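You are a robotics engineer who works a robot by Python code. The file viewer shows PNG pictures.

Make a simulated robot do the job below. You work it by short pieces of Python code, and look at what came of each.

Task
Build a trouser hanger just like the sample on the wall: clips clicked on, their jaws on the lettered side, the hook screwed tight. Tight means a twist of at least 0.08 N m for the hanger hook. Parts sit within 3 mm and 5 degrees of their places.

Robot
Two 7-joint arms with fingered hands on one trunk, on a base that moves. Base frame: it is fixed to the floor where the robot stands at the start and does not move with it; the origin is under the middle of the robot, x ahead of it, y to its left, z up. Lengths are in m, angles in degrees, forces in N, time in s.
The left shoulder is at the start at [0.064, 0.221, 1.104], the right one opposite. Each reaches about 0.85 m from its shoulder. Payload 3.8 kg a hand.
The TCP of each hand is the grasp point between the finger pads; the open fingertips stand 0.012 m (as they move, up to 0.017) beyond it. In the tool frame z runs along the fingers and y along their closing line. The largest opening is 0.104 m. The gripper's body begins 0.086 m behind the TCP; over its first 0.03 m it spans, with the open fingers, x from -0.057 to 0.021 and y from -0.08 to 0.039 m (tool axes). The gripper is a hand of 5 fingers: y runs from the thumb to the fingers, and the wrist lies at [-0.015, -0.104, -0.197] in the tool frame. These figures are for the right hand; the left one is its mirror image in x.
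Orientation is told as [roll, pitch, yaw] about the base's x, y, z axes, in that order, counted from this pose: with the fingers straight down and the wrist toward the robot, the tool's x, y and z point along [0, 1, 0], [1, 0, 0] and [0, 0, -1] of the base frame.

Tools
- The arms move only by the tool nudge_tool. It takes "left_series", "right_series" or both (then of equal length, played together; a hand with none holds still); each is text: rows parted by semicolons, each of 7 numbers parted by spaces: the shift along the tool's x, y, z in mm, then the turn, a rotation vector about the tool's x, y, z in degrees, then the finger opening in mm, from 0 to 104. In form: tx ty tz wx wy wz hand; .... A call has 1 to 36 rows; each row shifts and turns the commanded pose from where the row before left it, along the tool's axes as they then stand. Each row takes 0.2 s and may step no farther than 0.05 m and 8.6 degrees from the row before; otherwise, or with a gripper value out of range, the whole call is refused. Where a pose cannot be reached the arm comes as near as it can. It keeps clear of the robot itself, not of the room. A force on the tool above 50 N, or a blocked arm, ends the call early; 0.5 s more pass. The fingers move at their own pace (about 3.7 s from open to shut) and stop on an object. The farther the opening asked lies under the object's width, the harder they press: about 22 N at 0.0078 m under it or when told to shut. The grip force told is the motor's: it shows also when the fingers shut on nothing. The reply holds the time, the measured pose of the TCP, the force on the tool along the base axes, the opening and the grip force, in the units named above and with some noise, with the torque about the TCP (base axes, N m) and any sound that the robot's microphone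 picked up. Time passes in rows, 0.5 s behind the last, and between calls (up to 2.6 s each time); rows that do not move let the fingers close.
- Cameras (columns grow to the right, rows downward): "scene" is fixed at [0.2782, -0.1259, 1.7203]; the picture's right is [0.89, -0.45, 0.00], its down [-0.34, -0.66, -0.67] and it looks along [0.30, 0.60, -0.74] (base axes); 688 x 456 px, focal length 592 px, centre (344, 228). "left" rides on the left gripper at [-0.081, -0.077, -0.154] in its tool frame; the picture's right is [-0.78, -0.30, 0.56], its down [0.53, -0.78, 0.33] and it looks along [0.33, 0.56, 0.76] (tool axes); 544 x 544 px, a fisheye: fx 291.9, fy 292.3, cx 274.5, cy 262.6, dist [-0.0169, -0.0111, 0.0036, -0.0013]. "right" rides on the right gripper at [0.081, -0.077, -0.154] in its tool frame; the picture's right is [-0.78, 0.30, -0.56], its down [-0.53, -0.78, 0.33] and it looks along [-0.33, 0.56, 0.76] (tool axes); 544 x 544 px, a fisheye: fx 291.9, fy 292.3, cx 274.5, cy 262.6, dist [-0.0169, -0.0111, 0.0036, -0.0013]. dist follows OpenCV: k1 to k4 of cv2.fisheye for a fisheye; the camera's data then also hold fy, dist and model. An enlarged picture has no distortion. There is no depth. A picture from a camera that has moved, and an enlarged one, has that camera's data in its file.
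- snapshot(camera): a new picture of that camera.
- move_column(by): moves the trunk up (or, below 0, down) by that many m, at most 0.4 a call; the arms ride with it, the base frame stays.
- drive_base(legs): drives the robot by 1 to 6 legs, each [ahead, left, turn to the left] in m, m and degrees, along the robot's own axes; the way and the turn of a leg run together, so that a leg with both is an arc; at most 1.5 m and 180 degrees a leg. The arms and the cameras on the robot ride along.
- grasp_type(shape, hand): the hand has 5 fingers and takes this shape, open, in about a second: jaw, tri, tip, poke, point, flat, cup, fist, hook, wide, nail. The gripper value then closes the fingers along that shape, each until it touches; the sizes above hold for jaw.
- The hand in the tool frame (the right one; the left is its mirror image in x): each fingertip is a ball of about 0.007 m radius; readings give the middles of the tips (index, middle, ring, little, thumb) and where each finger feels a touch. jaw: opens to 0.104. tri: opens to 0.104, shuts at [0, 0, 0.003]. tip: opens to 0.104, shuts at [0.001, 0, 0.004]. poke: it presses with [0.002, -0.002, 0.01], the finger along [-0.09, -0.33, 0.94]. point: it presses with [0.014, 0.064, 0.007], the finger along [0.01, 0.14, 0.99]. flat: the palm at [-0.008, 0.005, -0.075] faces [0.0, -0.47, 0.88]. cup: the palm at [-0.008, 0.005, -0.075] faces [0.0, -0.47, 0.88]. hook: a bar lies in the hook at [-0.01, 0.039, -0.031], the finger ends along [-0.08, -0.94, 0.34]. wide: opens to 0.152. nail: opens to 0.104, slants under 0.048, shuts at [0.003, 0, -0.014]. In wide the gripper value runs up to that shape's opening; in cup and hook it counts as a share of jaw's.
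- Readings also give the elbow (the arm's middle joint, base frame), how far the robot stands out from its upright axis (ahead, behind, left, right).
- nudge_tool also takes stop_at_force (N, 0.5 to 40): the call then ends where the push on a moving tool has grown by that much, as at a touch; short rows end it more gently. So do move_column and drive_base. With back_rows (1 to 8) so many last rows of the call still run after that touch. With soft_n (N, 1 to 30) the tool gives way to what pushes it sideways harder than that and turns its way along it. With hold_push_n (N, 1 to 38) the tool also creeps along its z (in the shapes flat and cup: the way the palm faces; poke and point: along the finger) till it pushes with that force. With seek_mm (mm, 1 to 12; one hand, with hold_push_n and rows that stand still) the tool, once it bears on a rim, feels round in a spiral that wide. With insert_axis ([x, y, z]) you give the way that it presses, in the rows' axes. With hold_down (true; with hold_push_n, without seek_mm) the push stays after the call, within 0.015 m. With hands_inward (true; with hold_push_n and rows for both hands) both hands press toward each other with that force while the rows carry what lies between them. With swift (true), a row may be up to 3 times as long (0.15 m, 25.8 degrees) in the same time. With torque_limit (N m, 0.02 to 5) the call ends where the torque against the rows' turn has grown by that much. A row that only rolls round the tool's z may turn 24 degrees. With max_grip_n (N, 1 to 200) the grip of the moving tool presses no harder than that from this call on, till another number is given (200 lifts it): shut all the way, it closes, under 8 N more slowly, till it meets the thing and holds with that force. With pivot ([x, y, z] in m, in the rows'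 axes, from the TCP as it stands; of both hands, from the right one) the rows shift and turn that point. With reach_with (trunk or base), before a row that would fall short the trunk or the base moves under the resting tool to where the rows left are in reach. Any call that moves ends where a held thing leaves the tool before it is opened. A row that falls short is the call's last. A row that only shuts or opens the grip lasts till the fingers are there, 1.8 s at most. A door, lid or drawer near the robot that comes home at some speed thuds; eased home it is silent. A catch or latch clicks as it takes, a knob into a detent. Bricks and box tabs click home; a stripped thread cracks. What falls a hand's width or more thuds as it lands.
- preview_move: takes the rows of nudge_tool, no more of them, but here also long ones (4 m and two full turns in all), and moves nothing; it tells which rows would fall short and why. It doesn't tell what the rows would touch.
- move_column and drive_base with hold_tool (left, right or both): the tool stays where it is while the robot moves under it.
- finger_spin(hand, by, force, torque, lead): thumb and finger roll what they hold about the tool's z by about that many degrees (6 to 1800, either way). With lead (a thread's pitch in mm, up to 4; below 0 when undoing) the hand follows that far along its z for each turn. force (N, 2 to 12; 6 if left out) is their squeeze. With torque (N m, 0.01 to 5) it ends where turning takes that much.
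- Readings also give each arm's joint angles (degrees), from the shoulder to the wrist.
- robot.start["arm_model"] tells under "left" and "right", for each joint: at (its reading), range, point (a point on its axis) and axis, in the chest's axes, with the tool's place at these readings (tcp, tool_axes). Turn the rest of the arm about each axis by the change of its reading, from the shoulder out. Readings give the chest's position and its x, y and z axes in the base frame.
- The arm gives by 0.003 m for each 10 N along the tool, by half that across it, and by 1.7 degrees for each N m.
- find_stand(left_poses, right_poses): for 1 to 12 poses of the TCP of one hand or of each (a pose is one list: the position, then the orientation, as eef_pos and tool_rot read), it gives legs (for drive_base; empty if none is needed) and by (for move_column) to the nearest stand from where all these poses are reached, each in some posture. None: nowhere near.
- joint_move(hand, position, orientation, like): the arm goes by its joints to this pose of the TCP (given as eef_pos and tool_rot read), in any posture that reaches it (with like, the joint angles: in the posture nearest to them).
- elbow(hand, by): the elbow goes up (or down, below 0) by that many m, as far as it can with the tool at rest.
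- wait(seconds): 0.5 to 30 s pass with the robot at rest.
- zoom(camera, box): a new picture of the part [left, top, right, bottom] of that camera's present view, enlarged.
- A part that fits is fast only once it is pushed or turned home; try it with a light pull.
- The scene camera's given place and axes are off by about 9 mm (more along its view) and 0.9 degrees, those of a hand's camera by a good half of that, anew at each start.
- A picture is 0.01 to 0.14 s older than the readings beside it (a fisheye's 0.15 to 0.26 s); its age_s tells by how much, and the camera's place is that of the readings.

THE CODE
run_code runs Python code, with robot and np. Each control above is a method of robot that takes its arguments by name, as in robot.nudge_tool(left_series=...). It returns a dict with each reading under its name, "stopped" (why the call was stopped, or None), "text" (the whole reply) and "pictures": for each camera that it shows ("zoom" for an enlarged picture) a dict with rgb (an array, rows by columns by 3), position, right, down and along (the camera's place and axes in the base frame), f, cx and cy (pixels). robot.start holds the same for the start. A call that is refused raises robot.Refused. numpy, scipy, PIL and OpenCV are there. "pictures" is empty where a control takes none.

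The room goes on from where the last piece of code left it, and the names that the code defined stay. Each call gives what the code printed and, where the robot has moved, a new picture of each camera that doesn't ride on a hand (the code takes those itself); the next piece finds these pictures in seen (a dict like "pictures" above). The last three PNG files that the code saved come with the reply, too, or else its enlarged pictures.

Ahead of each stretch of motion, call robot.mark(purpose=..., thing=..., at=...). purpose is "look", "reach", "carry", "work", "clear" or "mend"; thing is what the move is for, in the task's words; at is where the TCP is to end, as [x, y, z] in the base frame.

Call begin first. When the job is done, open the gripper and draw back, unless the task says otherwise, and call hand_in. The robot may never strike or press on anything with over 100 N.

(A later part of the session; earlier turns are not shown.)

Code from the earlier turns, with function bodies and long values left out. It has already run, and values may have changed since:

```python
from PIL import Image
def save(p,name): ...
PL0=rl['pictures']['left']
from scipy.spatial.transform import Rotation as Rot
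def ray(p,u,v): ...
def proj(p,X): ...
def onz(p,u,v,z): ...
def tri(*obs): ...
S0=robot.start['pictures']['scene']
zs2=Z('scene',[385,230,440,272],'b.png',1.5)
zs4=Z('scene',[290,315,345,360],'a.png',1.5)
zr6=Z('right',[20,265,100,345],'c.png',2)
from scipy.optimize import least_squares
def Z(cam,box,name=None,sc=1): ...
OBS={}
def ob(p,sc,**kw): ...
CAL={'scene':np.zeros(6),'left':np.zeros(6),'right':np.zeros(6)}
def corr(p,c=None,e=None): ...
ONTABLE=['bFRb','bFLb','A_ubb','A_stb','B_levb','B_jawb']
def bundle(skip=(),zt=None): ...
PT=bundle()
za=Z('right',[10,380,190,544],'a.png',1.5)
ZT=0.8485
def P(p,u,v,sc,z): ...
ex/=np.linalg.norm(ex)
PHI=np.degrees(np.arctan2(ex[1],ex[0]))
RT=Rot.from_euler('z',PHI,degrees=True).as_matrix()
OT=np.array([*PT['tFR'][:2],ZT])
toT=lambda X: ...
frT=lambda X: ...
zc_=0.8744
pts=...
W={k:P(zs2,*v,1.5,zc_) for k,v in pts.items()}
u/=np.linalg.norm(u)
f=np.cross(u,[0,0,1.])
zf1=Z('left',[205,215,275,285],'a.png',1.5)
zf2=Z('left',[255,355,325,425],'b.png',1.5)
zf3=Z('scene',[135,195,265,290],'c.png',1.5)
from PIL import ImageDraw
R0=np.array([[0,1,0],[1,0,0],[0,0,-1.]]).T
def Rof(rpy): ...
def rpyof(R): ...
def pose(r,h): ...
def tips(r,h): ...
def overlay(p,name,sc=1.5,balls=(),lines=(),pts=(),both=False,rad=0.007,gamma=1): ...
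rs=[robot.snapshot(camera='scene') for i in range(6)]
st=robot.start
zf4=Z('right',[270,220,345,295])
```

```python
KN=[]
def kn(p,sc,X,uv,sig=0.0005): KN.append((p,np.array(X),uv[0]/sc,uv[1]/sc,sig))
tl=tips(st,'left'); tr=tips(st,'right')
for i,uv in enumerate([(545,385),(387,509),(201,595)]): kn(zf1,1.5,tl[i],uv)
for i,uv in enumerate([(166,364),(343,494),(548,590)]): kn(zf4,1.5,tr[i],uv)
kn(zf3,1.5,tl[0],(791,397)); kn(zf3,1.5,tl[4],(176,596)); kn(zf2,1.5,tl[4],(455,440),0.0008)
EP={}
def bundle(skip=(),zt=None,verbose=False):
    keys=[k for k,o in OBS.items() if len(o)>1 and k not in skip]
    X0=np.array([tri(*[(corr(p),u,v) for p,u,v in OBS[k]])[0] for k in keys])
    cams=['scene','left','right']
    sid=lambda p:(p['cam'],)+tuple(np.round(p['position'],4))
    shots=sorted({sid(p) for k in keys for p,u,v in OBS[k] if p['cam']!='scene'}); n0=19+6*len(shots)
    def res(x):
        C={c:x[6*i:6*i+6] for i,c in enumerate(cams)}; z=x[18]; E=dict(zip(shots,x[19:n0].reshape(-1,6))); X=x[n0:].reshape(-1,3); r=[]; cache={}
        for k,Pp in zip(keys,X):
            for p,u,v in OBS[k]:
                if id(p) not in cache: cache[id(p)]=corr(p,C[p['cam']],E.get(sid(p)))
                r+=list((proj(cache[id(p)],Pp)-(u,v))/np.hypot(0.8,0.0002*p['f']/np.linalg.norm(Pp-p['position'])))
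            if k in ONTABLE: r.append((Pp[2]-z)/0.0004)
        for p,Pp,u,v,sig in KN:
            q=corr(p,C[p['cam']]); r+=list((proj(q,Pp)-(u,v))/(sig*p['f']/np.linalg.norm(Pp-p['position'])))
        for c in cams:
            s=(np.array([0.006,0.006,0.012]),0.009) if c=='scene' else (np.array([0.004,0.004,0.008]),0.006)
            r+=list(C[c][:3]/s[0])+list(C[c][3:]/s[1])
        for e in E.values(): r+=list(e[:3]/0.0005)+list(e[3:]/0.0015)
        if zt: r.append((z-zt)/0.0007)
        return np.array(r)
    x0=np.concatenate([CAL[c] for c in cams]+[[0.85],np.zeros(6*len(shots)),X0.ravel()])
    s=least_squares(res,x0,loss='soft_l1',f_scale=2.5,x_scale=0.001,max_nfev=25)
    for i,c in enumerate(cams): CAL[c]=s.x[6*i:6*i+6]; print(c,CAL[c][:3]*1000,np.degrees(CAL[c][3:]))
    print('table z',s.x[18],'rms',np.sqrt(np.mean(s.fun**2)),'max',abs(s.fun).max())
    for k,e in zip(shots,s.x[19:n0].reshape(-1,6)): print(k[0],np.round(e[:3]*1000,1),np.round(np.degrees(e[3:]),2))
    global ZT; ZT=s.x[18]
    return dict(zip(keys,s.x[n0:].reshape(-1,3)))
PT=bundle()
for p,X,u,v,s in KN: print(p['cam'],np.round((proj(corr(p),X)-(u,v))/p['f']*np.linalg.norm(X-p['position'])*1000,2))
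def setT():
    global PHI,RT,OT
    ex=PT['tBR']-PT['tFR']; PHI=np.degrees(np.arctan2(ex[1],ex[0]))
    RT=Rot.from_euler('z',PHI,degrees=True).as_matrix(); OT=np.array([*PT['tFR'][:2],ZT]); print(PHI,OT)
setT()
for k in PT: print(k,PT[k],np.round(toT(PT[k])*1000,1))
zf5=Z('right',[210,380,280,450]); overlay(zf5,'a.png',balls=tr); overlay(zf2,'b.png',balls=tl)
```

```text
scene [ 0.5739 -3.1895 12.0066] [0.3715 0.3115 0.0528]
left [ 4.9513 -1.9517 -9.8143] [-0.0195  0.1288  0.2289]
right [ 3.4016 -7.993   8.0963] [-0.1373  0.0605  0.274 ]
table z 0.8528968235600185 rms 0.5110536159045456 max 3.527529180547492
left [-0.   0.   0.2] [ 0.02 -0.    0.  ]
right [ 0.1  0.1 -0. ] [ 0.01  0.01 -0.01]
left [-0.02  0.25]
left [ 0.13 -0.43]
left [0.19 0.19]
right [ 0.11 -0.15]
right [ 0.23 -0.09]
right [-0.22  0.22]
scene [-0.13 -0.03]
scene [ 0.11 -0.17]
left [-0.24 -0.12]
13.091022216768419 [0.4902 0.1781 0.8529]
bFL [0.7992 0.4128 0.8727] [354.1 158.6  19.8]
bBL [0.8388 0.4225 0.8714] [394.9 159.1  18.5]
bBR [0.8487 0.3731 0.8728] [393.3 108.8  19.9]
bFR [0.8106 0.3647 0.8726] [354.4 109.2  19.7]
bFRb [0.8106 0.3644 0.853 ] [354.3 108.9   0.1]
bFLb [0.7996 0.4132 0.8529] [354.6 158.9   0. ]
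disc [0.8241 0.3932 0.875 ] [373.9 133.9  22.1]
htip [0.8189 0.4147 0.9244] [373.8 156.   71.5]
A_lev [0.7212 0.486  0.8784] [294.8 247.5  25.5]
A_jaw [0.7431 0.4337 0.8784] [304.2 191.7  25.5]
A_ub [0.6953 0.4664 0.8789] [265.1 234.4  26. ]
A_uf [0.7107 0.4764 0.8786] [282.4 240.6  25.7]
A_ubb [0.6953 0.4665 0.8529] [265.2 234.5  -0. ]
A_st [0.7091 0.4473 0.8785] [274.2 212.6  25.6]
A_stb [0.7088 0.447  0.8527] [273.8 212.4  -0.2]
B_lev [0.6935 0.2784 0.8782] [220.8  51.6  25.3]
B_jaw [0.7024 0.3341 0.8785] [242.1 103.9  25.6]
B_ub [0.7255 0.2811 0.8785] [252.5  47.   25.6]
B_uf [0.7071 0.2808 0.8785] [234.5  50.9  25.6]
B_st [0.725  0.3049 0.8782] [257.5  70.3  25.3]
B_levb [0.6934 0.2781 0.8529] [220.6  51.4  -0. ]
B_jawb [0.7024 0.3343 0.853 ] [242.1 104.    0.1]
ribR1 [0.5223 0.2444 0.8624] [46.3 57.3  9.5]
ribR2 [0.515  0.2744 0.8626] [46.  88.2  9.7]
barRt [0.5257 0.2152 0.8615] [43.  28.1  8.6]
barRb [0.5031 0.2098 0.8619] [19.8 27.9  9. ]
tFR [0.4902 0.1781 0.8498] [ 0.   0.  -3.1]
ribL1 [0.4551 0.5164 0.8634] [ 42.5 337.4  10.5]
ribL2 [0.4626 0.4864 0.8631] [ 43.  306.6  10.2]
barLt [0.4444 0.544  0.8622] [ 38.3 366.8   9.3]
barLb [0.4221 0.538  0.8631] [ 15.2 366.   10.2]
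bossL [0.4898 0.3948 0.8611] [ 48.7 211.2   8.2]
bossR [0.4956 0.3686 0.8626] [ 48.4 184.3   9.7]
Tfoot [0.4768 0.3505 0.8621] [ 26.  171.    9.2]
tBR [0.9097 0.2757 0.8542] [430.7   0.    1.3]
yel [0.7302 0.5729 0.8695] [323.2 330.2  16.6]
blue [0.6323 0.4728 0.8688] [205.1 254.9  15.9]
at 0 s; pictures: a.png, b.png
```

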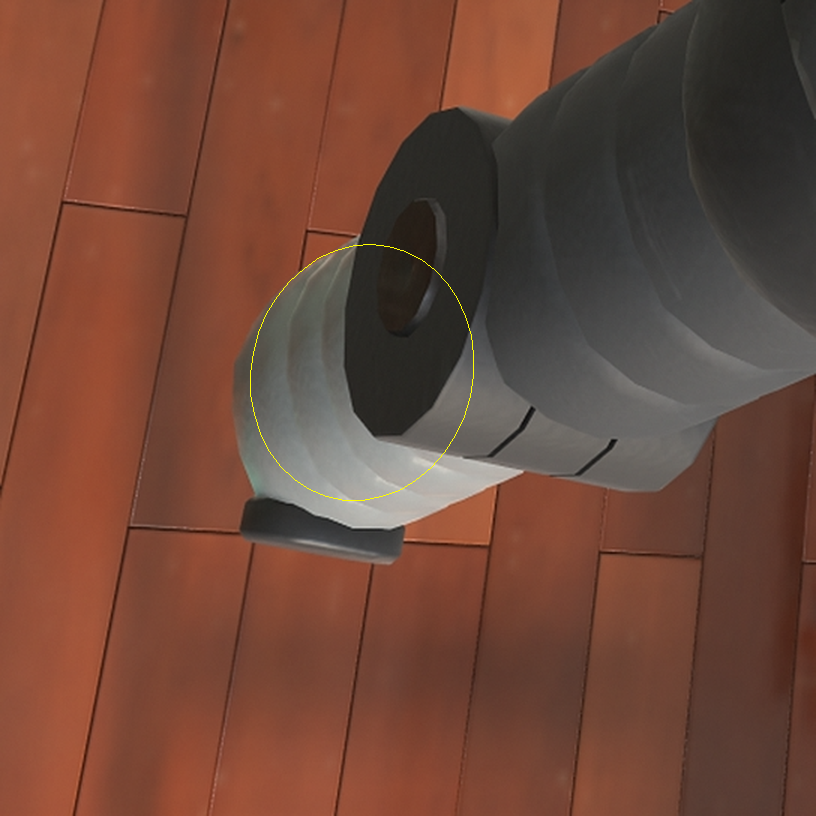

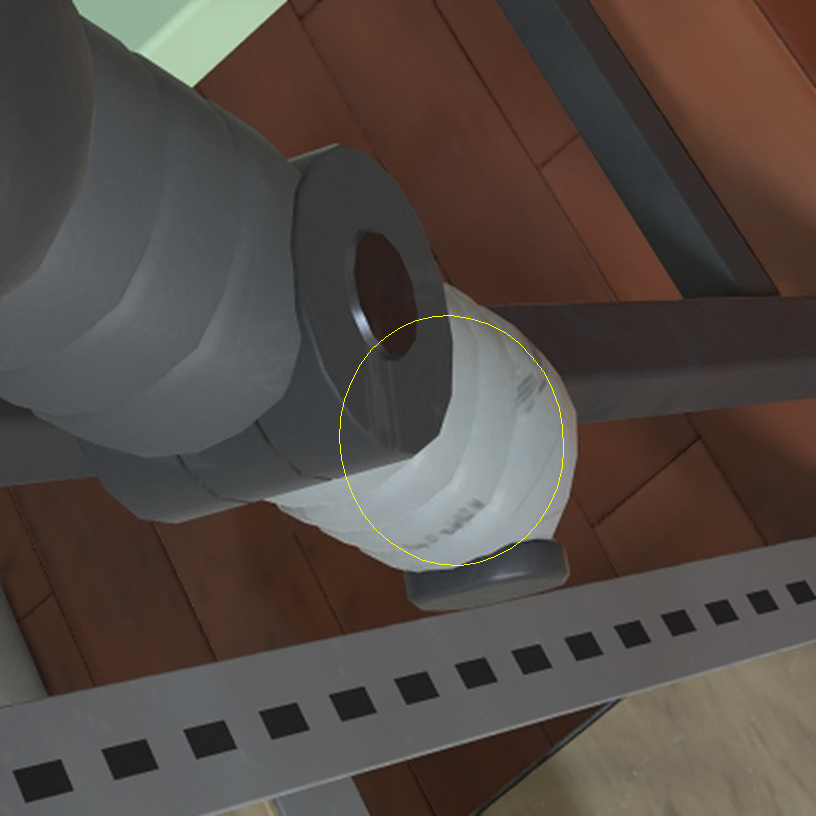

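```python
kn(zf5,1.5,tr[4],(358,386),0.0008)
AM=st['arm_model']
def rotm(a,t):
    K=np.array([[0,-a[2],a[1]],[a[2],0,-a[0]],[-a[1],a[0],0]]); return np.eye(3)+np.sin(t)*K+(1-np.cos(t))*K@K
AMn={h:dict(at=np.array(m['at']),rng=np.array(m['range']),pt=np.array(m['point']),ax=np.array([np.array(a)/np.linalg.norm(a) for a in m['axis']]),tcp=np.array(m['tcp']),R=np.array(m['tool_axes']).T) for h,m in AM.items()}
def fk(h,q):
    m=AMn[h]; R=np.eye(3); t=np.zeros(3); P_=[];A=[]
    for i in range(7):
        P_.append(R@m['pt'][i]+t); A.append(R@m['ax'][i])
        Ri=rotm(m['ax'][i],np.radians(q[i]-m['at'][i])); t=t+R@(m['pt'][i]-Ri@m['pt'][i]); R=R@Ri
    return R@m['tcp']+t,R@m['R'],np.array(P_),np.array(A)
def ik(h,p,R,q0,it=60,null=True):
    m=AMn[h]; q=np.array(q0,float); mid=m['rng'].mean(1); half=(m['rng'][:,1]-m['rng'][:,0])/2
    for k in range(it):
        p1,R1,Pj,A=fk(h,q); e=np.r_[p-p1,0.25*Rot.from_matrix(R@R1.T).as_rotvec()]
        J=np.r_[np.cross(A,p1-Pj).T,0.25*A.T]; Ji=J.T@np.linalg.inv(J@J.T+2e-4*np.eye(6)); dq=Ji@e
        if null and k<it-8: dq+=(np.eye(7)-Ji@J)@(-0.4*((q-mid)/half)**5)
        dq*=min(1,0.35/max(abs(dq).max(),1e-9)); q=np.clip(q+np.degrees(dq),m['rng'][:,0],m['rng'][:,1])
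    return q,np.linalg.norm(e),np.min(np.minimum(q-m['rng'][:,0],m['rng'][:,1]-q))
def Rz(a): return Rot.from_euler('z',a,degrees=True).as_matrix()
def Ry(a): return Rot.from_euler('y',a,degrees=True).as_matrix()
def Rx(a): return Rot.from_euler('x',a,degrees=True).as_matrix()
def chestat(X,Y,hd,dz=0,pitch=11,cx=0.0255):
    b=frT([X,Y,0]); b[2]=0; Rb=Rz(PHI+hd); return b+Rb@[cx,0,1.111+dz],Rb@Ry(pitch)
def down(yaw): return Rz(PHI+yaw)@R0           # yaw relative to table
def upr(yaw): return Rz(PHI+yaw)@Ry(-90)@R0    # bar upright
# tilt>0: left hand's index side down (wrist toward -x tool)
tilt=lambda R,t: R@Ry(t)
uA=toT(PT['A_ub'])-toT(PT['A_st']); uB=toT(PT['B_ub'])-toT(PT['B_st'])
yawA=np.degrees(np.arctan2(uA[1],uA[0]))+90-360; yawB=np.degrees(np.arctan2(uB[1],uB[0]))+90
print(yawA,yawB, RT.T@tilt(down(yawB),55)[:,2])
POS={'bar':('right',frT([0.028,0.265,0.011]),down(0)),
 'hold90':('right',frT([0.09,0.01,0.042]),upr(90)),
 'hold65':('right',frT([0.13,-0.03,0.012]),upr(65)),
 'hold115':('right',frT([0.05,-0.085,0.012]),upr(115)),
 'air45':('right',frT([0.1,0.12,0.12]),upr(45)),
 'A30':('left',frT([0.283,0.228,0.014]),tilt(down(yawA),30)),
 'Ab':('left',frT([0.283,0.228,0.014]),down(yawA+180)),
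 'B55':('left',frT([0.24,0.06,0.014]),tilt(down(yawB),55)),
 'mA':('left',frT([0.06,0.16,0.125]),tilt(down(45),-60)),
 'mB':('left',frT([0.237,-0.017,0.125]),tilt(down(45),-35)),
 'ring':('left',frT([0.205,0.255,0.014]),down(-30)),
 'hook':('left',frT([0.374,0.134,0.105]),down(0)),
 'hookup':('left',frT([0.374,0.134,0.14]),down(0))}
for y in (90,45,0,-45,-90,-120): POS['t%d'%y]=('left',frT([0.16,0.01,0.16]),down(y))
SEED={'left':[[30,30,20,70,60,-70,0],[40,60,60,70,90,-70,0],[40,30,0,60,120,-60,-100],[40,60,60,70,90,-70,100]],'right':[[30,30,-20,70,-60,70,0],[40,60,-60,70,-90,70,-60],[40,30,0,60,0,60,-100],[40,30,0,60,60,60,-150],[40,30,0,60,-60,-60,0]]}
def evalstand(X,Y,hd,dz=0,**kw):
    c,Rc=chestat(X,Y,hd,dz,**kw)
    for k,(h,p,R) in POS.items():
        out=[ik(h,Rc.T@(p-c),Rc.T@R,s) for s in SEED[h]]
        out.sort(key=lambda o:(round(o[1],3),-o[2]))
        print(k,h,'err %.3f'%out[0][1],'m %.0f'%out[0][2],np.round(out[0][0]), [np.round(o[0]).tolist() for o in out[1:] if o[1]<0.002 and abs(o[0]-out[0][0]).max()>60][:1])
evalstand(-0.29,0.0,0,0.05,pitch=8)
```

```text
-157.31653925814865 -12.059150940018554 [ 0.1711  0.8011 -0.5736]
bar right err 0.048 m 0 [  42.  -23.  -78.   84.   -9. -110.   77.] []
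hold90 right err 0.000 m 42 [ 23.  34. -51.  86.  -5.  73.  50.] []
hold65 right err 0.000 m 50 [  9.  33. -39.  88.  -0.  65.  33.] []
hold115 right err 0.000 m 12 [ 36.  38. -65.  69.  -4. 103.  61.] [[63.0, 39.0, -110.0, 69.0, -159.0, -106.0, -138.0]]
air45 right err 0.000 m 32 [ 11.  24. -59. 112.  37.  37. -28.] [[-21.0, -14.0, -25.0, 112.0, 125.0, -45.0, -139.0]]
A30 left err 0.000 m 9 [  77.   34.  -65.   45.  111. -106. -155.] []
Ab left err 0.000 m 30 [ 58.  50. -58. 107.  32. -85.  71.] []
B55 left err 0.000 m 15 [ 28.  -8. -44.  93. -53. -94.  -0.] []
mA left err 0.283 m 0 [-66.   8.   2. 144.  -4. -28.  79.] []
mB left err 0.000 m 12 [  33.   -5.  -39.  117.  -24. -103.   85.] [[25.0, -16.0, -33.0, 117.0, 145.0, 97.0, -106.0]]
ring left err 0.000 m 26 [ 29.  70. -30. 118.  66. -56.   7.] []
hook left err 0.000 m 39 [ 82.  34. -68.  84.  49. -76.  47.] []
hookup left err 0.000 m 39 [ 89.  35. -72.  84.  54. -76.  47.] []
t90 left err 0.000 m 11 [ 134.   -1. -119.   87.  119. -103.  161.] []
t45 left err 0.000 m 19 [ 130.   13. -109.  109.   91.  -96.  134.] []
t0 left err 0.000 m 20 [115.  32. -95. 124.  67. -86.  93.] []
t-45 left err 0.000 m 21 [ 91.  44. -73. 123.  72. -72.  35.] []
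t-90 left err 0.000 m 37 [ 84.  39. -65. 107.  99. -75. -25.] []
t-120 left err 0.000 m 28 [ 89.  31. -69.  93. 114. -87. -57.] []
at 0 s; pictures: none, as the robot has not moved
```

```python
# hanger frame H: origin bar centre, x = back (away from lettered face), y = hanger-left, z = up
def Hrot(yaw,inc=0): return Rz(PHI+yaw)@Rx(inc)      # inc>0: left end up
RgH=Ry(-90)@R0; G=0.085
def hold(Ho,HR): return Ho+HR@[-0.005,G,0],HR@RgH
def Hfrom(pt_h,pt_w,HR): return pt_w-HR@np.array(pt_h)
def mkPOS(XB=0.25,XC=0.17):
    POS={}
    HR=Hrot(118,12); Ho=Hfrom([0,-0.17,-0.012],frT([XB,0.009,0]),HR)
    POS['holdB']=('right',*hold(Ho,HR)); POS['mB']=('left',Ho+HR@[-0.005,-0.1245,0.006],HR@R0@Ry(-35)); POS['mBup']=('left',Ho+HR@[-0.005,-0.1245,0.06],HR@R0@Ry(-35))
    HR=Hrot(60,20); Ho=Hfrom([0,0.1245,0],frT([0.10,0.08,0.14]),HR)
    POS['holdA']=('right',*hold(Ho,HR)); POS['mA']=('left',Ho+HR@[-0.005,0.13,0.003],HR@np.array([[0,0,1],[-1,0,0],[0,-1,0.]]).T)
    HR=Hrot(60,-3); Ho=Hfrom([0,0.17,-0.012],frT([0.06,0.009,0]),HR)
    POS['holdP']=('right',*hold(Ho,HR)); POS['press']=('left',Ho+HR@[0,0.1245,0.027],down(30))
    HR=Hrot(90,0); Ho=frT([XC,0.018,0.039]); POS['holdS']=('right',*hold(Ho,HR))
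    POS['Ab']=('left',frT([0.276,0.228,0.014]),down(yawA+180)); POS['B55']=('left',frT([0.24,0.06,0.014]),tilt(down(yawB),55))
    POS['ring']=('left',frT([0.205,0.255,0.014]),down(0)); POS['hookup']=('left',frT([0.374,0.134,0.13]),down(0))
    for y in (120,90,45,0,-45,-90,-110): POS['t%d'%y]=('left',frT([XC,0.018,0.15]),down(y))
    POS['lay']=('right',frT([0.08,0.08,0.014]),down(80))
    return POS
SEED={'left':[[30,30,-20,70,60,-70,0],[90,40,-70,90,70,-70,60],[40,0,-40,90,-40,-90,0],[120,10,-110,90,100,-90,150],[40,30,-30,90,0,40,0]],
      'right':[[23,34,-51,86,-5,73,50],[119,10,-66,82,-112,106,-115],[50,20,50,90,-50,70,0],[0,30,0,100,0,60,0]]}
def evalstand(POS,X,Y,hd,dz=0,**kw):
    c,Rc=chestat(X,Y,hd,dz,**kw)
    for k,(h,p,R) in POS.items():
        out=[ik(h,Rc.T@(p-c),Rc.T@R,s,it=45) for s in SEED[h]]
        out.sort(key=lambda o:(round(o[1],3),-o[2]))
        print(k,h,'err %.3f'%out[0][1],'m %.0f'%out[0][2],np.round(out[0][0]), [np.round(o[0]).tolist() for o in out[1:] if o[1]<0.002 and abs(o[0]-out[0][0]).max()>60][:1])
POS=mkPOS()
evalstand(POS,-0.22,-0.22,22,0.05,pitch=8)
print()
evalstand({'bar':('right',frT([0.028,0.282,0.011]),down(0.8)),'barup':('right',frT([0.028,0.282,0.1]),down(0.8))},-0.40,0.0,22,0.05,pitch=8)
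```

```text
holdB right err 0.000 m 36 [ 10.  47. -53. 108.  -1.  64.  53.] [[48.0, 54.0, -98.0, 108.0, -153.0, -69.0, -151.0]]
mB left err 0.031 m 0 [  23.  -23.  -33.   94.  -64. -115.  110.] []
mBup left err 0.064 m 0 [  29.  -23.  -31.   95.  -68. -115.  103.] []
holdA right err 0.000 m 29 [  0.   6. -49. 107.  35.  36. -23.] []
mA left err 0.000 m 21 [ 30.  92. -36. 123. -17.  56.   7.] [[6.0, 38.0, 13.0, 123.0, 116.0, -89.0, -135.0]]
holdP right err 0.000 m 44 [ -5.  21. -41.  99.  10.  52.  -8.] []
press left err 0.000 m 2 [  95.   43. -102.  142.   42.  -96.  109.] [[-1.0, -7.0, -34.0, 142.0, -34.0, -104.0, 20.0]]
holdS right err 0.000 m 47 [ 10.  24. -50.  95.  -2.  52.  24.] []
Ab left err 0.000 m 50 [ 78.  52. -78.  94.  50. -60.  50.] []
B55 left err 0.000 m 31 [ 26.  13. -48. 113. -32. -83.  -8.] []
ring left err 0.000 m 43 [ 75.  69. -77. 101.  72. -47.  14.] [[31.0, 44.0, -15.0, 101.0, 51.0, -73.0, -2.0]]
hookup left err 0.000 m 52 [ 92.  32. -77.  74.  70. -63.  21.] []
t120 left err 0.000 m 7 [ 136.    8. -124.   95.  119. -101.  165.] []
t90 left err 0.000 m 16 [ 133.   17. -116.  108.   99.  -99.  148.] []
t45 left err 0.000 m 18 [ 120.   36. -102.  126.   70.  -94.  111.] []
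t0 left err 0.000 m 13 [100.  54. -83. 131.  65. -75.  58.] []
t-45 left err 0.000 m 24 [ 91.  57. -74. 120.  94. -63.  -5.] []
t-90 left err 0.000 m 41 [104.  46. -90. 100. -53.  74. 118.] [[85.0, 44.0, -67.0, 100.0, 114.0, -85.0, -56.0]]
t-110 left err 0.000 m 29 [105.  39. -92.  92. -48.  86.  99.] [[91.0, 38.0, -74.0, 92.0, 121.0, -94.0, -75.0]]
lay right err 0.000 m 36 [ 80.  13. -90. 107.  49. -62.  42.] [[101.0, 10.0, -108.0, 107.0, -123.0, 47.0, -124.0]]

bar right err 0.000 m 20 [ 105.   -3. -112.   87. -117.   83.  -63.] [[48.0, -9.0, -57.0, 87.0, -8.0, -108.0, 73.0]]
barup right err 0.000 m 22 [ 116.   -1. -108.   90. -106.   85.  -67.] []
at 0 s; pictures: none, as the robot has not moved
```

```python
def mk2(psi=65,end=(0.22,0.05),XC=0.165):
    POS=mkPOS(XC=XC)
    HR=Hrot(psi,44); Ho=Hfrom([0,-0.17,-0.012],frT([*end,0]),HR)
    POS['holdB']=('right',*hold(Ho,HR)); POS['mB']=('left',Ho+HR@[-0.005,-0.1245,0.006],HR@R0@Ry(-35)); POS['mBup']=('left',Ho+HR@[-0.005,-0.1245,0.06],HR@R0@Ry(-35))
    return POS
POS=mk2()
for k,(h,p,R) in POS.items():
    print(k,'tcp',np.round(toT(p),3),'wrist',np.round(toT(p+R@[0.015*(1 if h=='left' else -1),-0.104,-0.197]),3))
for S in [(-0.29,-0.12,12),(-0.33,0.06,0)]:
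    print(S); evalstand(POS,*S,0.05,pitch=8)
def fs(POS,X,Y,hd,keys=None):
    b=frT([X,Y,0]); b[2]=0; Rb=Rz(PHI+hd)
    for k,(h,p,R) in POS.items():
        if keys and k not in keys: continue
        r=robot.find_stand(**{h+'_poses':[[*map(float,Rb.T@(p-b)),*map(float,rpyof(Rb.T@R))]]})
        print(k,{a:v for a,v in r.items() if a not in('text','pictures','stopped')})
fs(POS,-0.29,-0.12,12)
```

```text
holdB tcp [0.059 0.119 0.186] wrist [-0.08  -0.033  0.101]
mB tcp [0.2   0.054 0.045] wrist [ 0.17  -0.047  0.241]
mBup tcp [0.234 0.038 0.083] wrist [ 0.204 -0.063  0.28 ]
holdA tcp [0.13  0.057 0.126] wrist [ 0.013 -0.103  0.024]
mA tcp [0.094 0.078 0.145] wrist [-0.01   0.258  0.226]
holdP tcp [ 0.13  -0.037  0.016] wrist [ 0.05  -0.218 -0.087]
press tcp [ 0.098 -0.013  0.041] wrist [ 0.    -0.052  0.238]
holdS tcp [0.08  0.013 0.039] wrist [ 0.095 -0.184 -0.065]
Ab tcp [0.276 0.228 0.014] wrist [0.174 0.202 0.211]
B55 tcp [0.24  0.06  0.014] wrist [ 0.106 -0.068  0.139]
ring tcp [0.205 0.255 0.014] wrist [0.101 0.27  0.211]
hookup tcp [0.374 0.134 0.13 ] wrist [0.27  0.149 0.327]
t120 tcp [0.165 0.018 0.15 ] wrist [ 0.204 -0.08   0.347]
t90 tcp [0.165 0.018 0.15 ] wrist [ 0.15  -0.086  0.347]
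t45 tcp [0.165 0.018 0.15 ] wrist [ 0.081 -0.045  0.347]
t0 tcp [0.165 0.018 0.15 ] wrist [0.061 0.033 0.347]
t-45 tcp [0.165 0.018 0.15 ] wrist [0.102 0.102 0.347]
t-90 tcp [0.165 0.018 0.15 ] wrist [0.18  0.122 0.347]
t-110 tcp [0.165 0.018 0.15 ] wrist [0.215 0.111 0.347]
lay tcp [0.08  0.08  0.014] wrist [ 0.077 -0.025  0.211]
(-0.29, -0.12, 12)
holdB right err 0.000 m 19 [-11.  -4. -49. 119.  44.  17. -18.] []
mB left err 0.000 m 16 [ 110.   14. -113.   92.   77.  -99.  126.] []
mBup left err 0.000 m 15 [ 113.    8. -112.   82.   81. -100.  120.] []
holdA right err 0.000 m 34 [  2.  13. -41. 110.  21.  29.   6.] []
mA left err 0.000 m 13 [ 79.  89. -86. 131. -22.  36.  16.] [[-14.0, 108.0, 2.0, 131.0, 10.0, 35.0, -12.0]]
holdP right err 0.000 m 49 [  2.  28. -38.  95.   6.  55.  12.] []
press left err 0.000 m 15 [ 104.   26. -107.  129.   54.  -96.  124.] [[7.0, -13.0, -40.0, 129.0, -43.0, -107.0, 32.0]]
holdS right err 0.000 m 53 [ 18.  30. -50.  90.  -4.  61.  39.] [[45.0, 39.0, -87.0, 90.0, -149.0, -67.0, -165.0]]
Ab left err 0.000 m 48 [ 79.  50. -80.  95.  45. -67.  63.] []
B55 left err 0.000 m 26 [ 32.   3. -48.  99. -39. -89.  -3.] []
ring left err 0.000 m 37 [ 74.  68. -78. 107.  59. -51.  35.] [[29.0, 41.0, -15.0, 107.0, 41.0, -76.0, 12.0]]
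hookup left err 0.000 m 50 [ 93.  28. -78.  69.  65. -65.  31.] []
t120 left err 0.000 m 3 [ 131.    0. -124.   79.  124. -105.  169.] []
t90 left err 0.000 m 14 [ 131.    7. -118.   94.  106. -101.  152.] []
t45 left err 0.000 m 20 [ 124.   24. -106.  114.   77.  -95.  120.] []
t0 left err 0.000 m 20 [105.  43. -89. 124.  62. -80.  72.] []
t-45 left err 0.000 m 27 [ 93.  49. -77. 117.  84. -63.  11.] []
t-90 left err 0.000 m 44 [107.  42. -94.  97. -54.  66. 128.] [[87.0, 39.0, -69.0, 97.0, 109.0, -79.0, -46.0]]
t-110 left err 0.000 m 35 [105.  35. -92.  87. -50.  80. 108.] [[89.0, 33.0, -70.0, 88.0, 116.0, -90.0, -65.0]]
lay right err 0.000 m 34 [ 63.  21. -72. 110.  52. -68.  14.] [[106.0, 19.0, -113.0, 110.0, -112.0, 36.0, -143.0]]
(-0.33, 0.06, 0)
holdB right err 0.000 m 11 [ -9.  19. -35. 133.  25.   8.  29.] []
mB left err 0.000 m 11 [ 106.   -4. -112.   68.   85. -104.  130.] []
mBup left err 0.000 m 8 [ 106.  -10. -108.   52.   82. -107.  120.] []
holdA right err 0.000 m 32 [  6.  32. -34. 112.  17.  34.  35.] [[15.0, 41.0, -46.0, 112.0, -143.0, -39.0, -160.0]]
mA left err 0.000 m 4 [ 101.   72. -110.  140.   60.   -4.  -61.] [[115.0, 69.0, -125.0, 140.0, -26.0, -2.0, 28.0]]
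holdP right err 0.000 m 46 [ 11.  35. -32.  83.   1.  69.  35.] [[34.0, 49.0, -72.0, 83.0, -148.0, -75.0, -165.0]]
press left err 0.000 m 19 [ 108.    1. -108.  104.   68.  -96.  133.] [[23.0, -22.0, -48.0, 104.0, -44.0, -115.0, 56.0]]
holdS right err 0.000 m 34 [ 27.  38. -50.  79.  -2.  81.  54.] [[59.0, 44.0, -99.0, 79.0, -149.0, -86.0, -148.0]]
Ab left err 0.000 m 36 [ 82.  42. -85.  97.  41. -79.  83.] [[38.0, 10.0, -22.0, 97.0, -5.0, -94.0, 41.0]]
B55 left err 0.000 m 14 [  49.   -9.  -59.   73.  -34. -100.   15.] []
ring left err 0.000 m 27 [ 75.  61. -80. 117.  43. -66.  63.] []
hookup left err 0.000 m 44 [ 95.  21. -81.  66.  58. -70.  48.] []
t120 left err 0.011 m 0 [ 119.  -17. -121.   46.  127. -115.  172.] []
t90 left err 0.000 m 5 [ 123.  -11. -115.   64.  111. -110.  155.] []
t45 left err 0.000 m 18 [ 124.    2. -108.   91.   87.  -97.  128.] []
t0 left err 0.000 m 31 [112.  21. -96. 108.  65. -84.  90.] []
t-45 left err 0.000 m 35 [ 97.  32. -82. 109.  72. -66.  35.] []
t-90 left err 0.000 m 43 [ 89.  27. -71.  92.  99. -72. -28.] [[120.0, 27.0, -111.0, 92.0, -46.0, 49.0, 139.0]]
t-110 left err 0.000 m 46 [107.  23. -95.  81. -50.  68. 121.] [[88.0, 21.0, -69.0, 81.0, 107.0, -83.0, -51.0]]
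lay right err 0.000 m 28 [ 62.  39. -68. 116.  71. -64. -11.] [[37.0, 23.0, -41.0, 116.0, -124.0, 85.0, 158.0]]
holdB {'legs': [], 'by': 0.2}
mB {'legs': [], 'by': 0.0}
mBup {'legs': [[0.0, -0.075, 0.0]], 'by': 0.0}
holdA {'legs': [], 'by': 0.0}
mA {'legs': [], 'by': 0.0}
holdP {'legs': [], 'by': 0.0}
press {'legs': [], 'by': 0.0}
code15:17: UserWarning: Gimbal lock detected. Setting third angle to zero since it is not possible to uniquely determine all angles.
  fs(POS,-0.29,-0.12,12)
holdS {'legs': [], 'by': 0.0}
Ab {'legs': [], 'by': 0.0}
B55 {'legs': [], 'by': 0.0}
ring {'legs': [], 'by': 0.0}
hookup {'legs': [[0.075, 0.0, 0.0]], 'by': 0.0}
t120 {'legs': [[0.075, 0.0, 0.0]], 'by': 0.0}
t90 {'legs': [], 'by': 0.0}
t45 {'legs': [], 'by': 0.0}
t0 {'legs': [], 'by': 0.0}
t-45 {'legs': [], 'by': 0.0}
t-90 {'legs': [], 'by': 0.0}
t-110 {'legs': [], 'by': 0.0}
lay {'legs': [], 'by': 0.0}
at 0 s; pictures: scene
```

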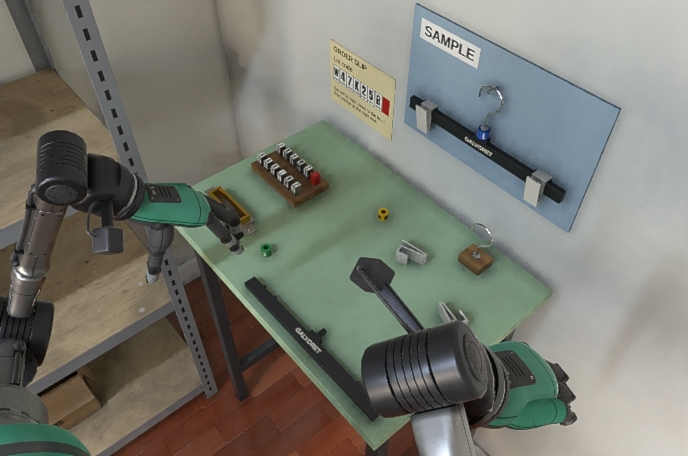

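```python
import warnings; warnings.filterwarnings('ignore')
print('shelf post',toT(onz(corr(S0),210,395,0)), 'table FL',toT(P(PL0,378,838,2,ZT)), 'green',toT(onz(corr(S0),266,247,ZT+0.016)),'rack',toT(onz(corr(S0),296,207,ZT)),'holder',toT(onz(corr(S0),250,236,ZT)))
def fs(POS,X,Y,hd,dz=0,dx=0):
    b=frT([X,Y,0]); b[2]=dz; Rb=Rz(PHI+hd); o=[]
    for k,(h,p,R) in POS.items():
        r=robot.find_stand(**{h+'_poses':[[*map(float,Rb.T@(p-b)+[dx,0,0]),*map(float,rpyof(Rb.T@R))]]})
        o.append((k,r.get('legs'),r.get('by')) if (r.get('legs') or r.get('by') or r.get('legs') is None) else k)
    print(o)
fs({'bar':('right',frT([0.028,0.282,0.011]),down(0.8)),'barup':('right',frT([0.028,0.282,0.1]),down(0.8))},-0.42,0.05,15,0.12,0.02)
POS=mk2(psi=72,end=(0.24,0.04))
for S in [(-0.26,-0.15,15),(-0.26,-0.10,8)]:
    fs(POS,*S,0.12,0.02); evalstand(POS,*S,0.12,pitch=6,cx=0.005)
```

```text
shelf post [-0.0238  0.6843 -0.8529] table FL [0.0022 0.6493 0.    ] green [0.0916 0.4057 0.016 ] rack [0.2074 0.4666 0.    ] holder [0.091  0.4612 0.    ]
[('bar', [], -0.1), 'barup']
['holdB', ('mB', [], -0.1), ('mBup', [], -0.1), 'holdA', 'mA', ('holdP', [], -0.1), 'press', ('holdS', [], -0.1), 'Ab', 'B55', 'ring', ('hookup', [[0.075, 0.0, 0.0]], 0.0), 't120', 't90', 't45', 't0', 't-45', 't-90', 't-110', 'lay']
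holdB right err 0.000 m 29 [ -6.   6. -48. 111.  38.  25.   2.] []
mB left err 0.000 m 15 [  93.   10. -109.   80.   67. -100.  126.] [[35.0, -16.0, -28.0, 80.0, -40.0, -114.0, 69.0]]
mBup left err 0.000 m 15 [  97.    4. -108.   70.   70. -100.  120.] []
holdA right err 0.000 m 34 [  3.  11. -46.  95.  25.  43.   1.] []
mA left err 0.000 m 22 [ 60.  84. -80. 122. -19.  41.   1.] [[-3.0, 32.0, 7.0, 122.0, 103.0, -80.0, -141.0]]
holdP right err 0.000 m 44 [  4.  21. -42.  77.   7.  66.   6.] []
press left err 0.000 m 17 [  1.  -1. -38. 127. -33. -97.  40.] [[77.0, 32.0, -100.0, 127.0, 31.0, -98.0, 112.0]]
holdS right err 0.000 m 45 [ 17.  22. -54.  73.  -3.  70.  31.] [[40.0, 28.0, -90.0, 73.0, -148.0, -75.0, -168.0]]
Ab left err 0.000 m 57 [ 68.  46. -78.  86.  40. -58.  59.] []
B55 left err 0.000 m 32 [ 28.   9. -53.  93. -37. -81.   7.] []
ring left err 0.000 m 46 [ 64.  63. -78.  98.  56. -42.  29.] [[22.0, 33.0, -12.0, 98.0, 37.0, -69.0, -1.0]]
hookup left err 0.000 m 50 [ 84.  27. -77.  67.  61. -58.  27.] []
t120 left err 0.000 m 1 [ 120.    3. -124.   83.  116. -100.  171.] []
t90 left err 0.000 m 16 [ 119.   10. -118.   97.   95.  -99.  155.] []
t45 left err 0.000 m 21 [ 108.   27. -106.  117.   63.  -94.  120.] [[23.0, -16.0, -30.0, 117.0, -41.0, -114.0, 37.0]]
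t0 left err 0.000 m 19 [ 88.  46. -87. 125.  50. -75.  68.] []
t-45 left err 0.000 m 28 [ 82.  52. -79. 116.  79. -57.   5.] []
t-90 left err 0.000 m 47 [ 94.  43. -92.  97. -61.  65. 121.] [[77.0, 41.0, -71.0, 97.0, 106.0, -76.0, -54.0]]
t-110 left err 0.000 m 37 [ 93.  36. -91.  87. -56.  78. 102.] [[80.0, 34.0, -72.0, 87.0, 112.0, -87.0, -73.0]]
lay right err 0.000 m 41 [ 71.  19. -93. 103.  49. -51.  26.] [[94.0, 14.0, -115.0, 103.0, -126.0, 35.0, -136.0]]
['holdB', ('mB', [], -0.1), ('mBup', [], -0.1), 'holdA', 'mA', ('holdP', [], -0.1), 'press', ('holdS', [], -0.1), 'Ab', 'B55', 'ring', ('hookup', [], -0.1), 't120', 't90', 't45', 't0', 't-45', 't-90', 't-110', 'lay']
holdB right err 0.000 m 29 [ -7.  11. -48. 115.  29.  22.  15.] []
mB left err 0.000 m 14 [  96.   11. -112.   83.   72. -101.  134.] [[29.0, -23.0, -19.0, 83.0, 126.0, 113.0, -113.0]]
mBup left err 0.000 m 14 [ 100.    6. -111.   74.   76. -101.  127.] []
holdA right err 0.000 m 38 [  2.  15. -46.  97.  19.  41.  10.] []
mA left err 0.000 m 12 [ 52.  91. -76. 132. -14.  30.  -5.] [[-14.0, 29.0, 12.0, 132.0, 99.0, -74.0, -139.0]]
holdP right err 0.000 m 46 [  6.  23. -44.  76.   4.  68.  13.] []
press left err 0.000 m 17 [ -3.  -6. -40. 127. -42. -98.  43.] [[82.0, 28.0, -105.0, 127.0, 37.0, -102.0, 124.0]]
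holdS right err 0.000 m 41 [ 19.  23. -56.  72.  -5.  74.  36.] [[44.0, 29.0, -96.0, 72.0, -149.0, -79.0, -164.0]]
Ab left err 0.000 m 47 [ 66.  53. -78.  97.  36. -63.  70.] [[26.0, 22.0, -15.0, 97.0, 8.0, -78.0, 31.0]]
B55 left err 0.000 m 28 [ 23.   5. -48.  94. -45. -84.   6.] []
ring left err 0.000 m 35 [ 61.  72. -78. 109.  47. -44.  45.] [[11.0, 35.0, -6.0, 109.0, 32.0, -70.0, 8.0]]
hookup left err 0.000 m 54 [ 83.  36. -79.  78.  57. -61.  39.] []
t120 left err 0.000 m 11 [ 117.    7. -120.   85.  -65.  104.   -0.] []
t90 left err 0.000 m 11 [ 122.    9. -120.   98.  102.  -98.  161.] []
t45 left err 0.000 m 19 [ 112.   25. -109.  118.   68.  -96.  129.] [[20.0, -19.0, -31.0, 118.0, -49.0, -115.0, 39.0]]
t0 left err 0.000 m 15 [ 91.  46. -90. 129.  49. -81.  79.] []
t-45 left err 0.000 m 21 [ 82.  54. -80. 123.  72. -57.  17.] []
t-90 left err 0.000 m 40 [ 96.  48. -94. 104. -64.  59. 130.] [[72.0, 45.0, -66.0, 104.0, 101.0, -74.0, -45.0]]
t-110 left err 0.000 m 42 [ 93.  41. -90.  95. -58.  73. 110.] [[77.0, 39.0, -70.0, 95.0, 109.0, -83.0, -65.0]]
lay right err 0.000 m 38 [ 49.  18. -73. 106.  44. -63.   5.] [[97.0, 14.0, -118.0, 106.0, -124.0, 31.0, -139.0]]
at 0 s; pictures: scene
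```

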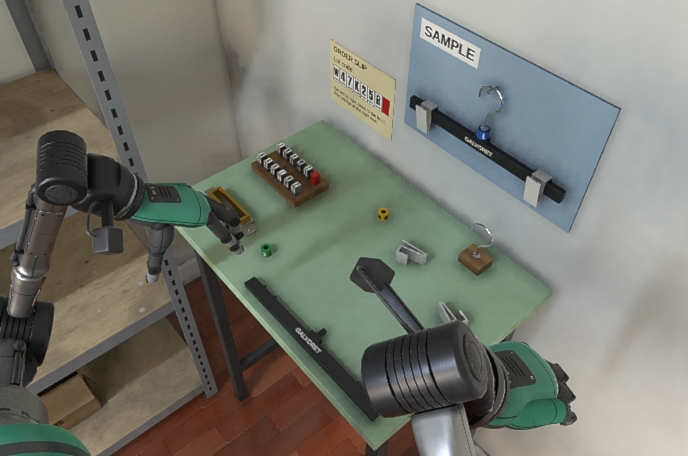

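```python
for z in (0.36,0.40,0.45): print(toT(onz(corr(S0),172,301,z)),toT(onz(corr(S0),30,386,z)))
from scipy.spatial.transform import Slerp
from scipy.interpolate import CubicSpline
LAST=dict(st); CMD={h:pose(st,h) for h in('left','right')}; OPEN={'left':104.,'right':104.}
def upd(r):
    global LAST; LAST=r; return r
def show(r,hs=('left','right'),tip=False):
    print('t',r.get('clock'),'stopped:',r.get('stopped'))
    for h in hs:
        p,R=pose(r,h)
        print(h,'T',np.round(toT(p)*1000,1),'rot',r[h+'_tool_rot'],'F',r[h+'_contact_force'],'M',r[h+'_moment'],'gap',r[h+'_finger_gap'],'g',r[h+'_gripper_force'],'q',np.round(r[h+'_joint angles']),
              'err',np.round((p-CMD[h][0])*1000,1),np.round(np.degrees(Rot.from_matrix(R@CMD[h][1].T).as_rotvec()),1))
        if tip: print('  tips',np.round(np.array(r[h+'_fingertips'])*1000,1).tolist())
    ex={k:v for k,v in r.items() if k not in st and k!='pictures'}
    if ex: print(ex)
def interp(h,way,n=None,vp=0.035,vr=7.5,ease=True,start=None):
    way=[start or CMD[h]]+list(way)
    d=[max(np.linalg.norm(b[0]-a[0])/vp,np.degrees(Rot.from_matrix(b[1]@a[1].T).magnitude())/vr,1e-6) for a,b in zip(way,way[1:])]
    s=np.r_[0,np.cumsum(d)]
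    if n is None: n=max(1,int(np.ceil(s[-1]*(1.2 if ease else 1))))
    t=np.linspace(0,1,n+1)[1:]
    if ease and n>3:
        a=0.16; v=1/(1-a); t=np.where(t<a,v*t*t/(2*a),np.where(t>1-a,1-v*(1-t)**2/(2*a),v*(t-a/2)))
    t=np.clip(t*s[-1],0,s[-1])
    from scipy.interpolate import PchipInterpolator
    Pp=PchipInterpolator(s,np.array([w[0] for w in way]))(t); Rs=Slerp(s,Rot.from_matrix([w[1] for w in way]))(t).as_matrix()
    return list(zip(Pp,Rs))
def rows(h,path,op=None,start=None):
    p,R=start or CMD[h]; out=[]
    op=OPEN[h] if op is None else op
    ops=list(op) if hasattr(op,'__len__') else [op]*len(path)
    for (p2,R2),o in zip(path,ops):
        d=R.T@(p2-p)*1000; w=np.degrees(Rot.from_matrix(R.T@R2).as_rotvec())
        out.append(' '.join('%.3f'%x for x in (*d,*w))+' %.1f'%o); p,R=p2,R2
    return '; '.join(out),ops[-1]
def play(paths,ops={},pre=False,quiet=False,tip=False,**kw):
    n=max(len(p) for p in paths.values()); a={}; oo={}
    for h,pa in paths.items():
        pa=list(pa)+[pa[-1]]*(n-len(pa)); o=ops.get(h)
        if hasattr(o,'__len__'): o=list(o)+[o[-1]]*(n-len(o))
        a[h+'_series'],oo[h]=rows(h,pa,o)
    if pre:
        r=robot.preview_move(**a); print(n,'rows:',r['text']); return r
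    r=upd(robot.nudge_tool(**a,**kw))
    for h,pa in paths.items():
        OPEN[h]=oo[h]; CMD[h]=pa[-1]
    if not quiet: show(r,tuple(paths),tip)
    if r['stopped'] or 'hold_push_n' in kw or 'soft_n' in kw:
        for h in paths: CMD[h]=pose(r,h)
    return r
def simpath(h,path,q=None,chest=None,every=4):
    c,Rc=chest or (np.array(LAST['chest position']),np.array(LAST['chest axes']).T); q=np.array(LAST[h+'_joint angles'] if q is None else q)
    for i,(p,R) in enumerate(path):
        q,e,m=ik(h,Rc.T@(p-c),Rc.T@R,q,it=14)
        if i%every==0 or i==len(path)-1 or e>0.003: print(i,np.round(q),'e %.3f m %.0f'%(e,m))
    return q
def leg_to(X,Y,hd,cur=None):
    x,y,h0=cur or LAST['robot x, y, heading']; b=frT([X,Y,0]); d=(Rz(h0).T@(b-[x,y,0]))[:2]; th=np.radians(PHI+hd-h0)
    V=np.eye(2) if abs(th)<1e-6 else np.array([[np.sin(th),-(1-np.cos(th))],[1-np.cos(th),np.sin(th)]])/th
    return [*map(float,np.round(np.linalg.solve(V,d),3)),float(round(np.degrees(th),1))]
def mark(purpose,thing,at): robot.mark(purpose=purpose,thing=thing,at=[float(round(x,3)) for x in at])
print(leg_to(-0.40,0,20,(0,0,0)))
# sample: hook geometry / ring letter
zl4=Z('left',[130,60,210,130],'a.png',2)
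zs7=Z('scene',[455,75,525,160],'b.png',1.5)
```

```text
[-0.0063  0.8012 -0.4929] [-0.404   0.7998 -0.4929]
[-0.014   0.7704 -0.4529] [-0.4     0.769  -0.4529]
[-0.0237  0.732  -0.4029] [-0.395   0.7306 -0.4029]
[0.123, 0.056, 33.1]
at 0 s; pictures: a.png, b.png
```

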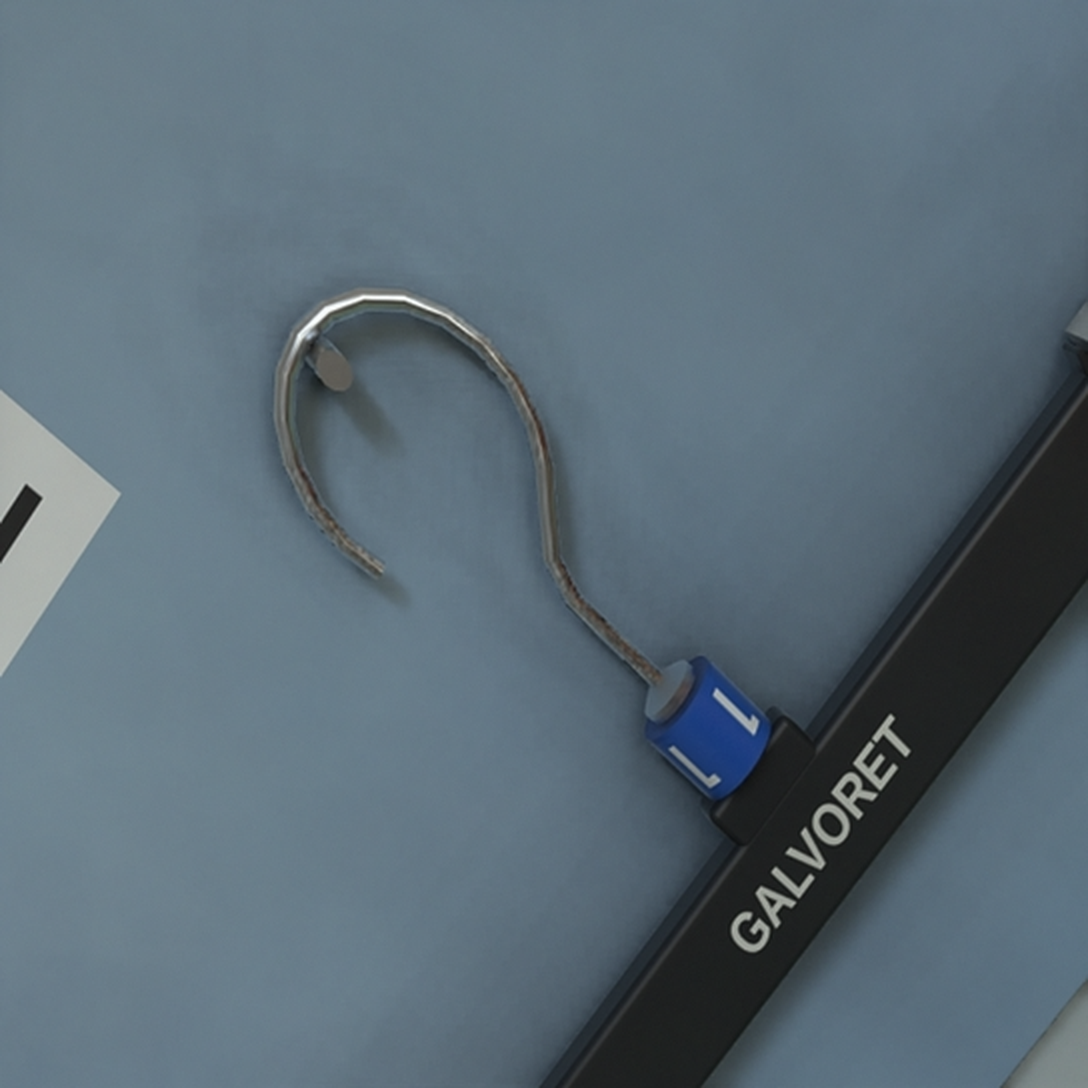

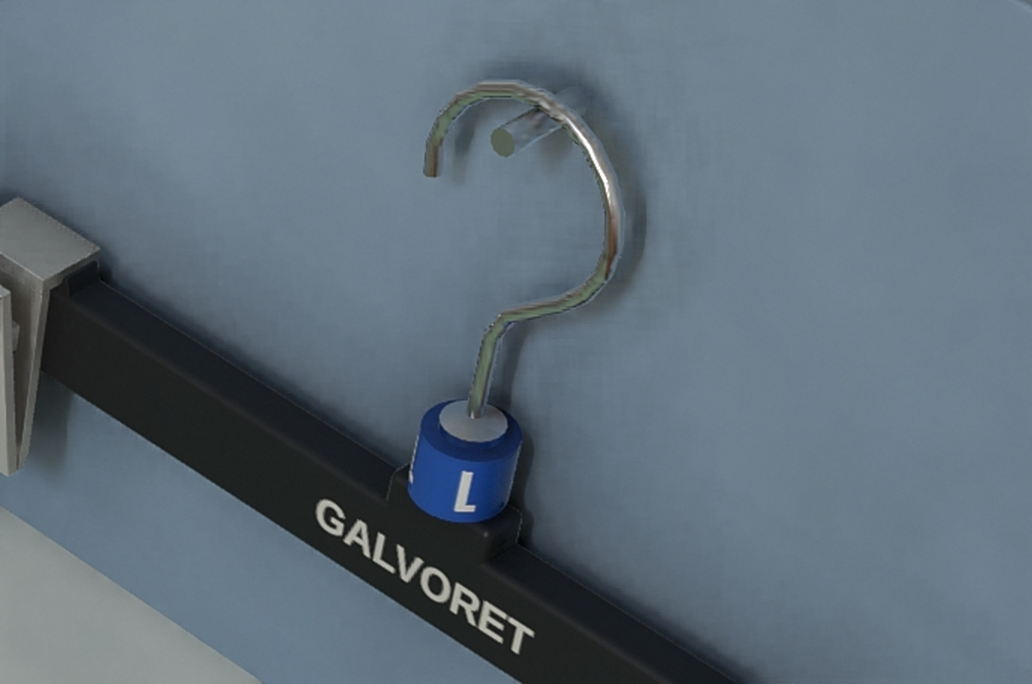

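```python
mark('reach','hanger bar',frT([0.028,0.282,0.011]))
r=upd(robot.drive_base(legs=[leg_to(-0.40,0,20,(0,0,0))])); print(r['text'])
for h in CMD: CMD[h]=pose(r,h)
show(r)
PR1=robot.snapshot(camera='right')['pictures']['right']; PR1['cam']='right'
overlay(PR1,'a.png',2,pts=list(PT.values()))
```

```text
clock: 2.4
left_eef_pos: [0.1548, 0.63, 1.0925]
left_tool_rot: [0.0, 0.1, 32.9]
left_contact_force: [0.1, -0.2, 0.0]
left_moment: [0.05, -0.01, -0.04]
left_finger_gap: 0.1036
left_gripper_force: 0.1
left_shape: jaw
left_fingertips: [[-0.0055, 0.0581, 0.0025], [0.0112, 0.059, 0.0035], [0.028, 0.0597, 0.0002], [0.0432, 0.0574, -0.0189], [0.0003, -0.0591, 0.0023]]
left_joint angles: [11.5, 65.3, 56.5, 126.3, 83.4, -115.1, 16.5]
left_elbow: [-0.0995, 0.5493, 1.0082]
right_eef_pos: [0.5153, 0.4101, 1.1711]
right_tool_rot: [0.0, 0.1, 32.9]
right_contact_force: [0.9, 0.4, 0.8]
right_moment: [0.02, 0.0, -0.03]
right_finger_gap: 0.1036
right_gripper_force: 0.0
right_shape: jaw
right_fingertips: [[0.0063, 0.0581, 0.0027], [-0.0111, 0.0586, 0.0037], [-0.0277, 0.0591, 0.0004], [-0.0436, 0.0571, -0.0189], [0.0001, -0.0587, 0.0018]]
right_joint angles: [119.2, 10.3, -66.4, 82.2, -111.9, 106.3, -115.2]
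right_elbow: [0.5191, 0.0627, 1.2074]
trunk travel left (down, up): [-0.186, 0.27]
robot x, y, heading: [0.0995, 0.0903, 32.8]
stands out: [0.598, 0.383, 0.564, 0.337]
chest position: [0.1223, 0.1018, 1.1114]
chest axes: [[0.8239, 0.5335, -0.1911], [-0.5436, 0.8394, -0.0003], [0.1602, 0.1042, 0.9816]]
t 2.4 stopped: None
left T [-224.3  516.1  239.6] rot [0.0, 0.1, 32.9] F [0.1, -0.2, 0.0] M [0.05, -0.01, -0.04] gap 0.1036 g 0.1 q [  12.   65.   56.  126.   83. -115.   16.] err [0. 0. 0.] [0. 0. 0.]
right T [ 77.  220.3 318.2] rot [0.0, 0.1, 32.9] F [0.9, 0.4, 0.8] M [0.02, 0.0, -0.03] gap 0.1036 g 0.0 q [ 119.   10.  -66.   82. -112.  106. -115.] err [0. 0. 0.] [0. 0. 0.]
at 2 s; pictures: scene, a.png
```

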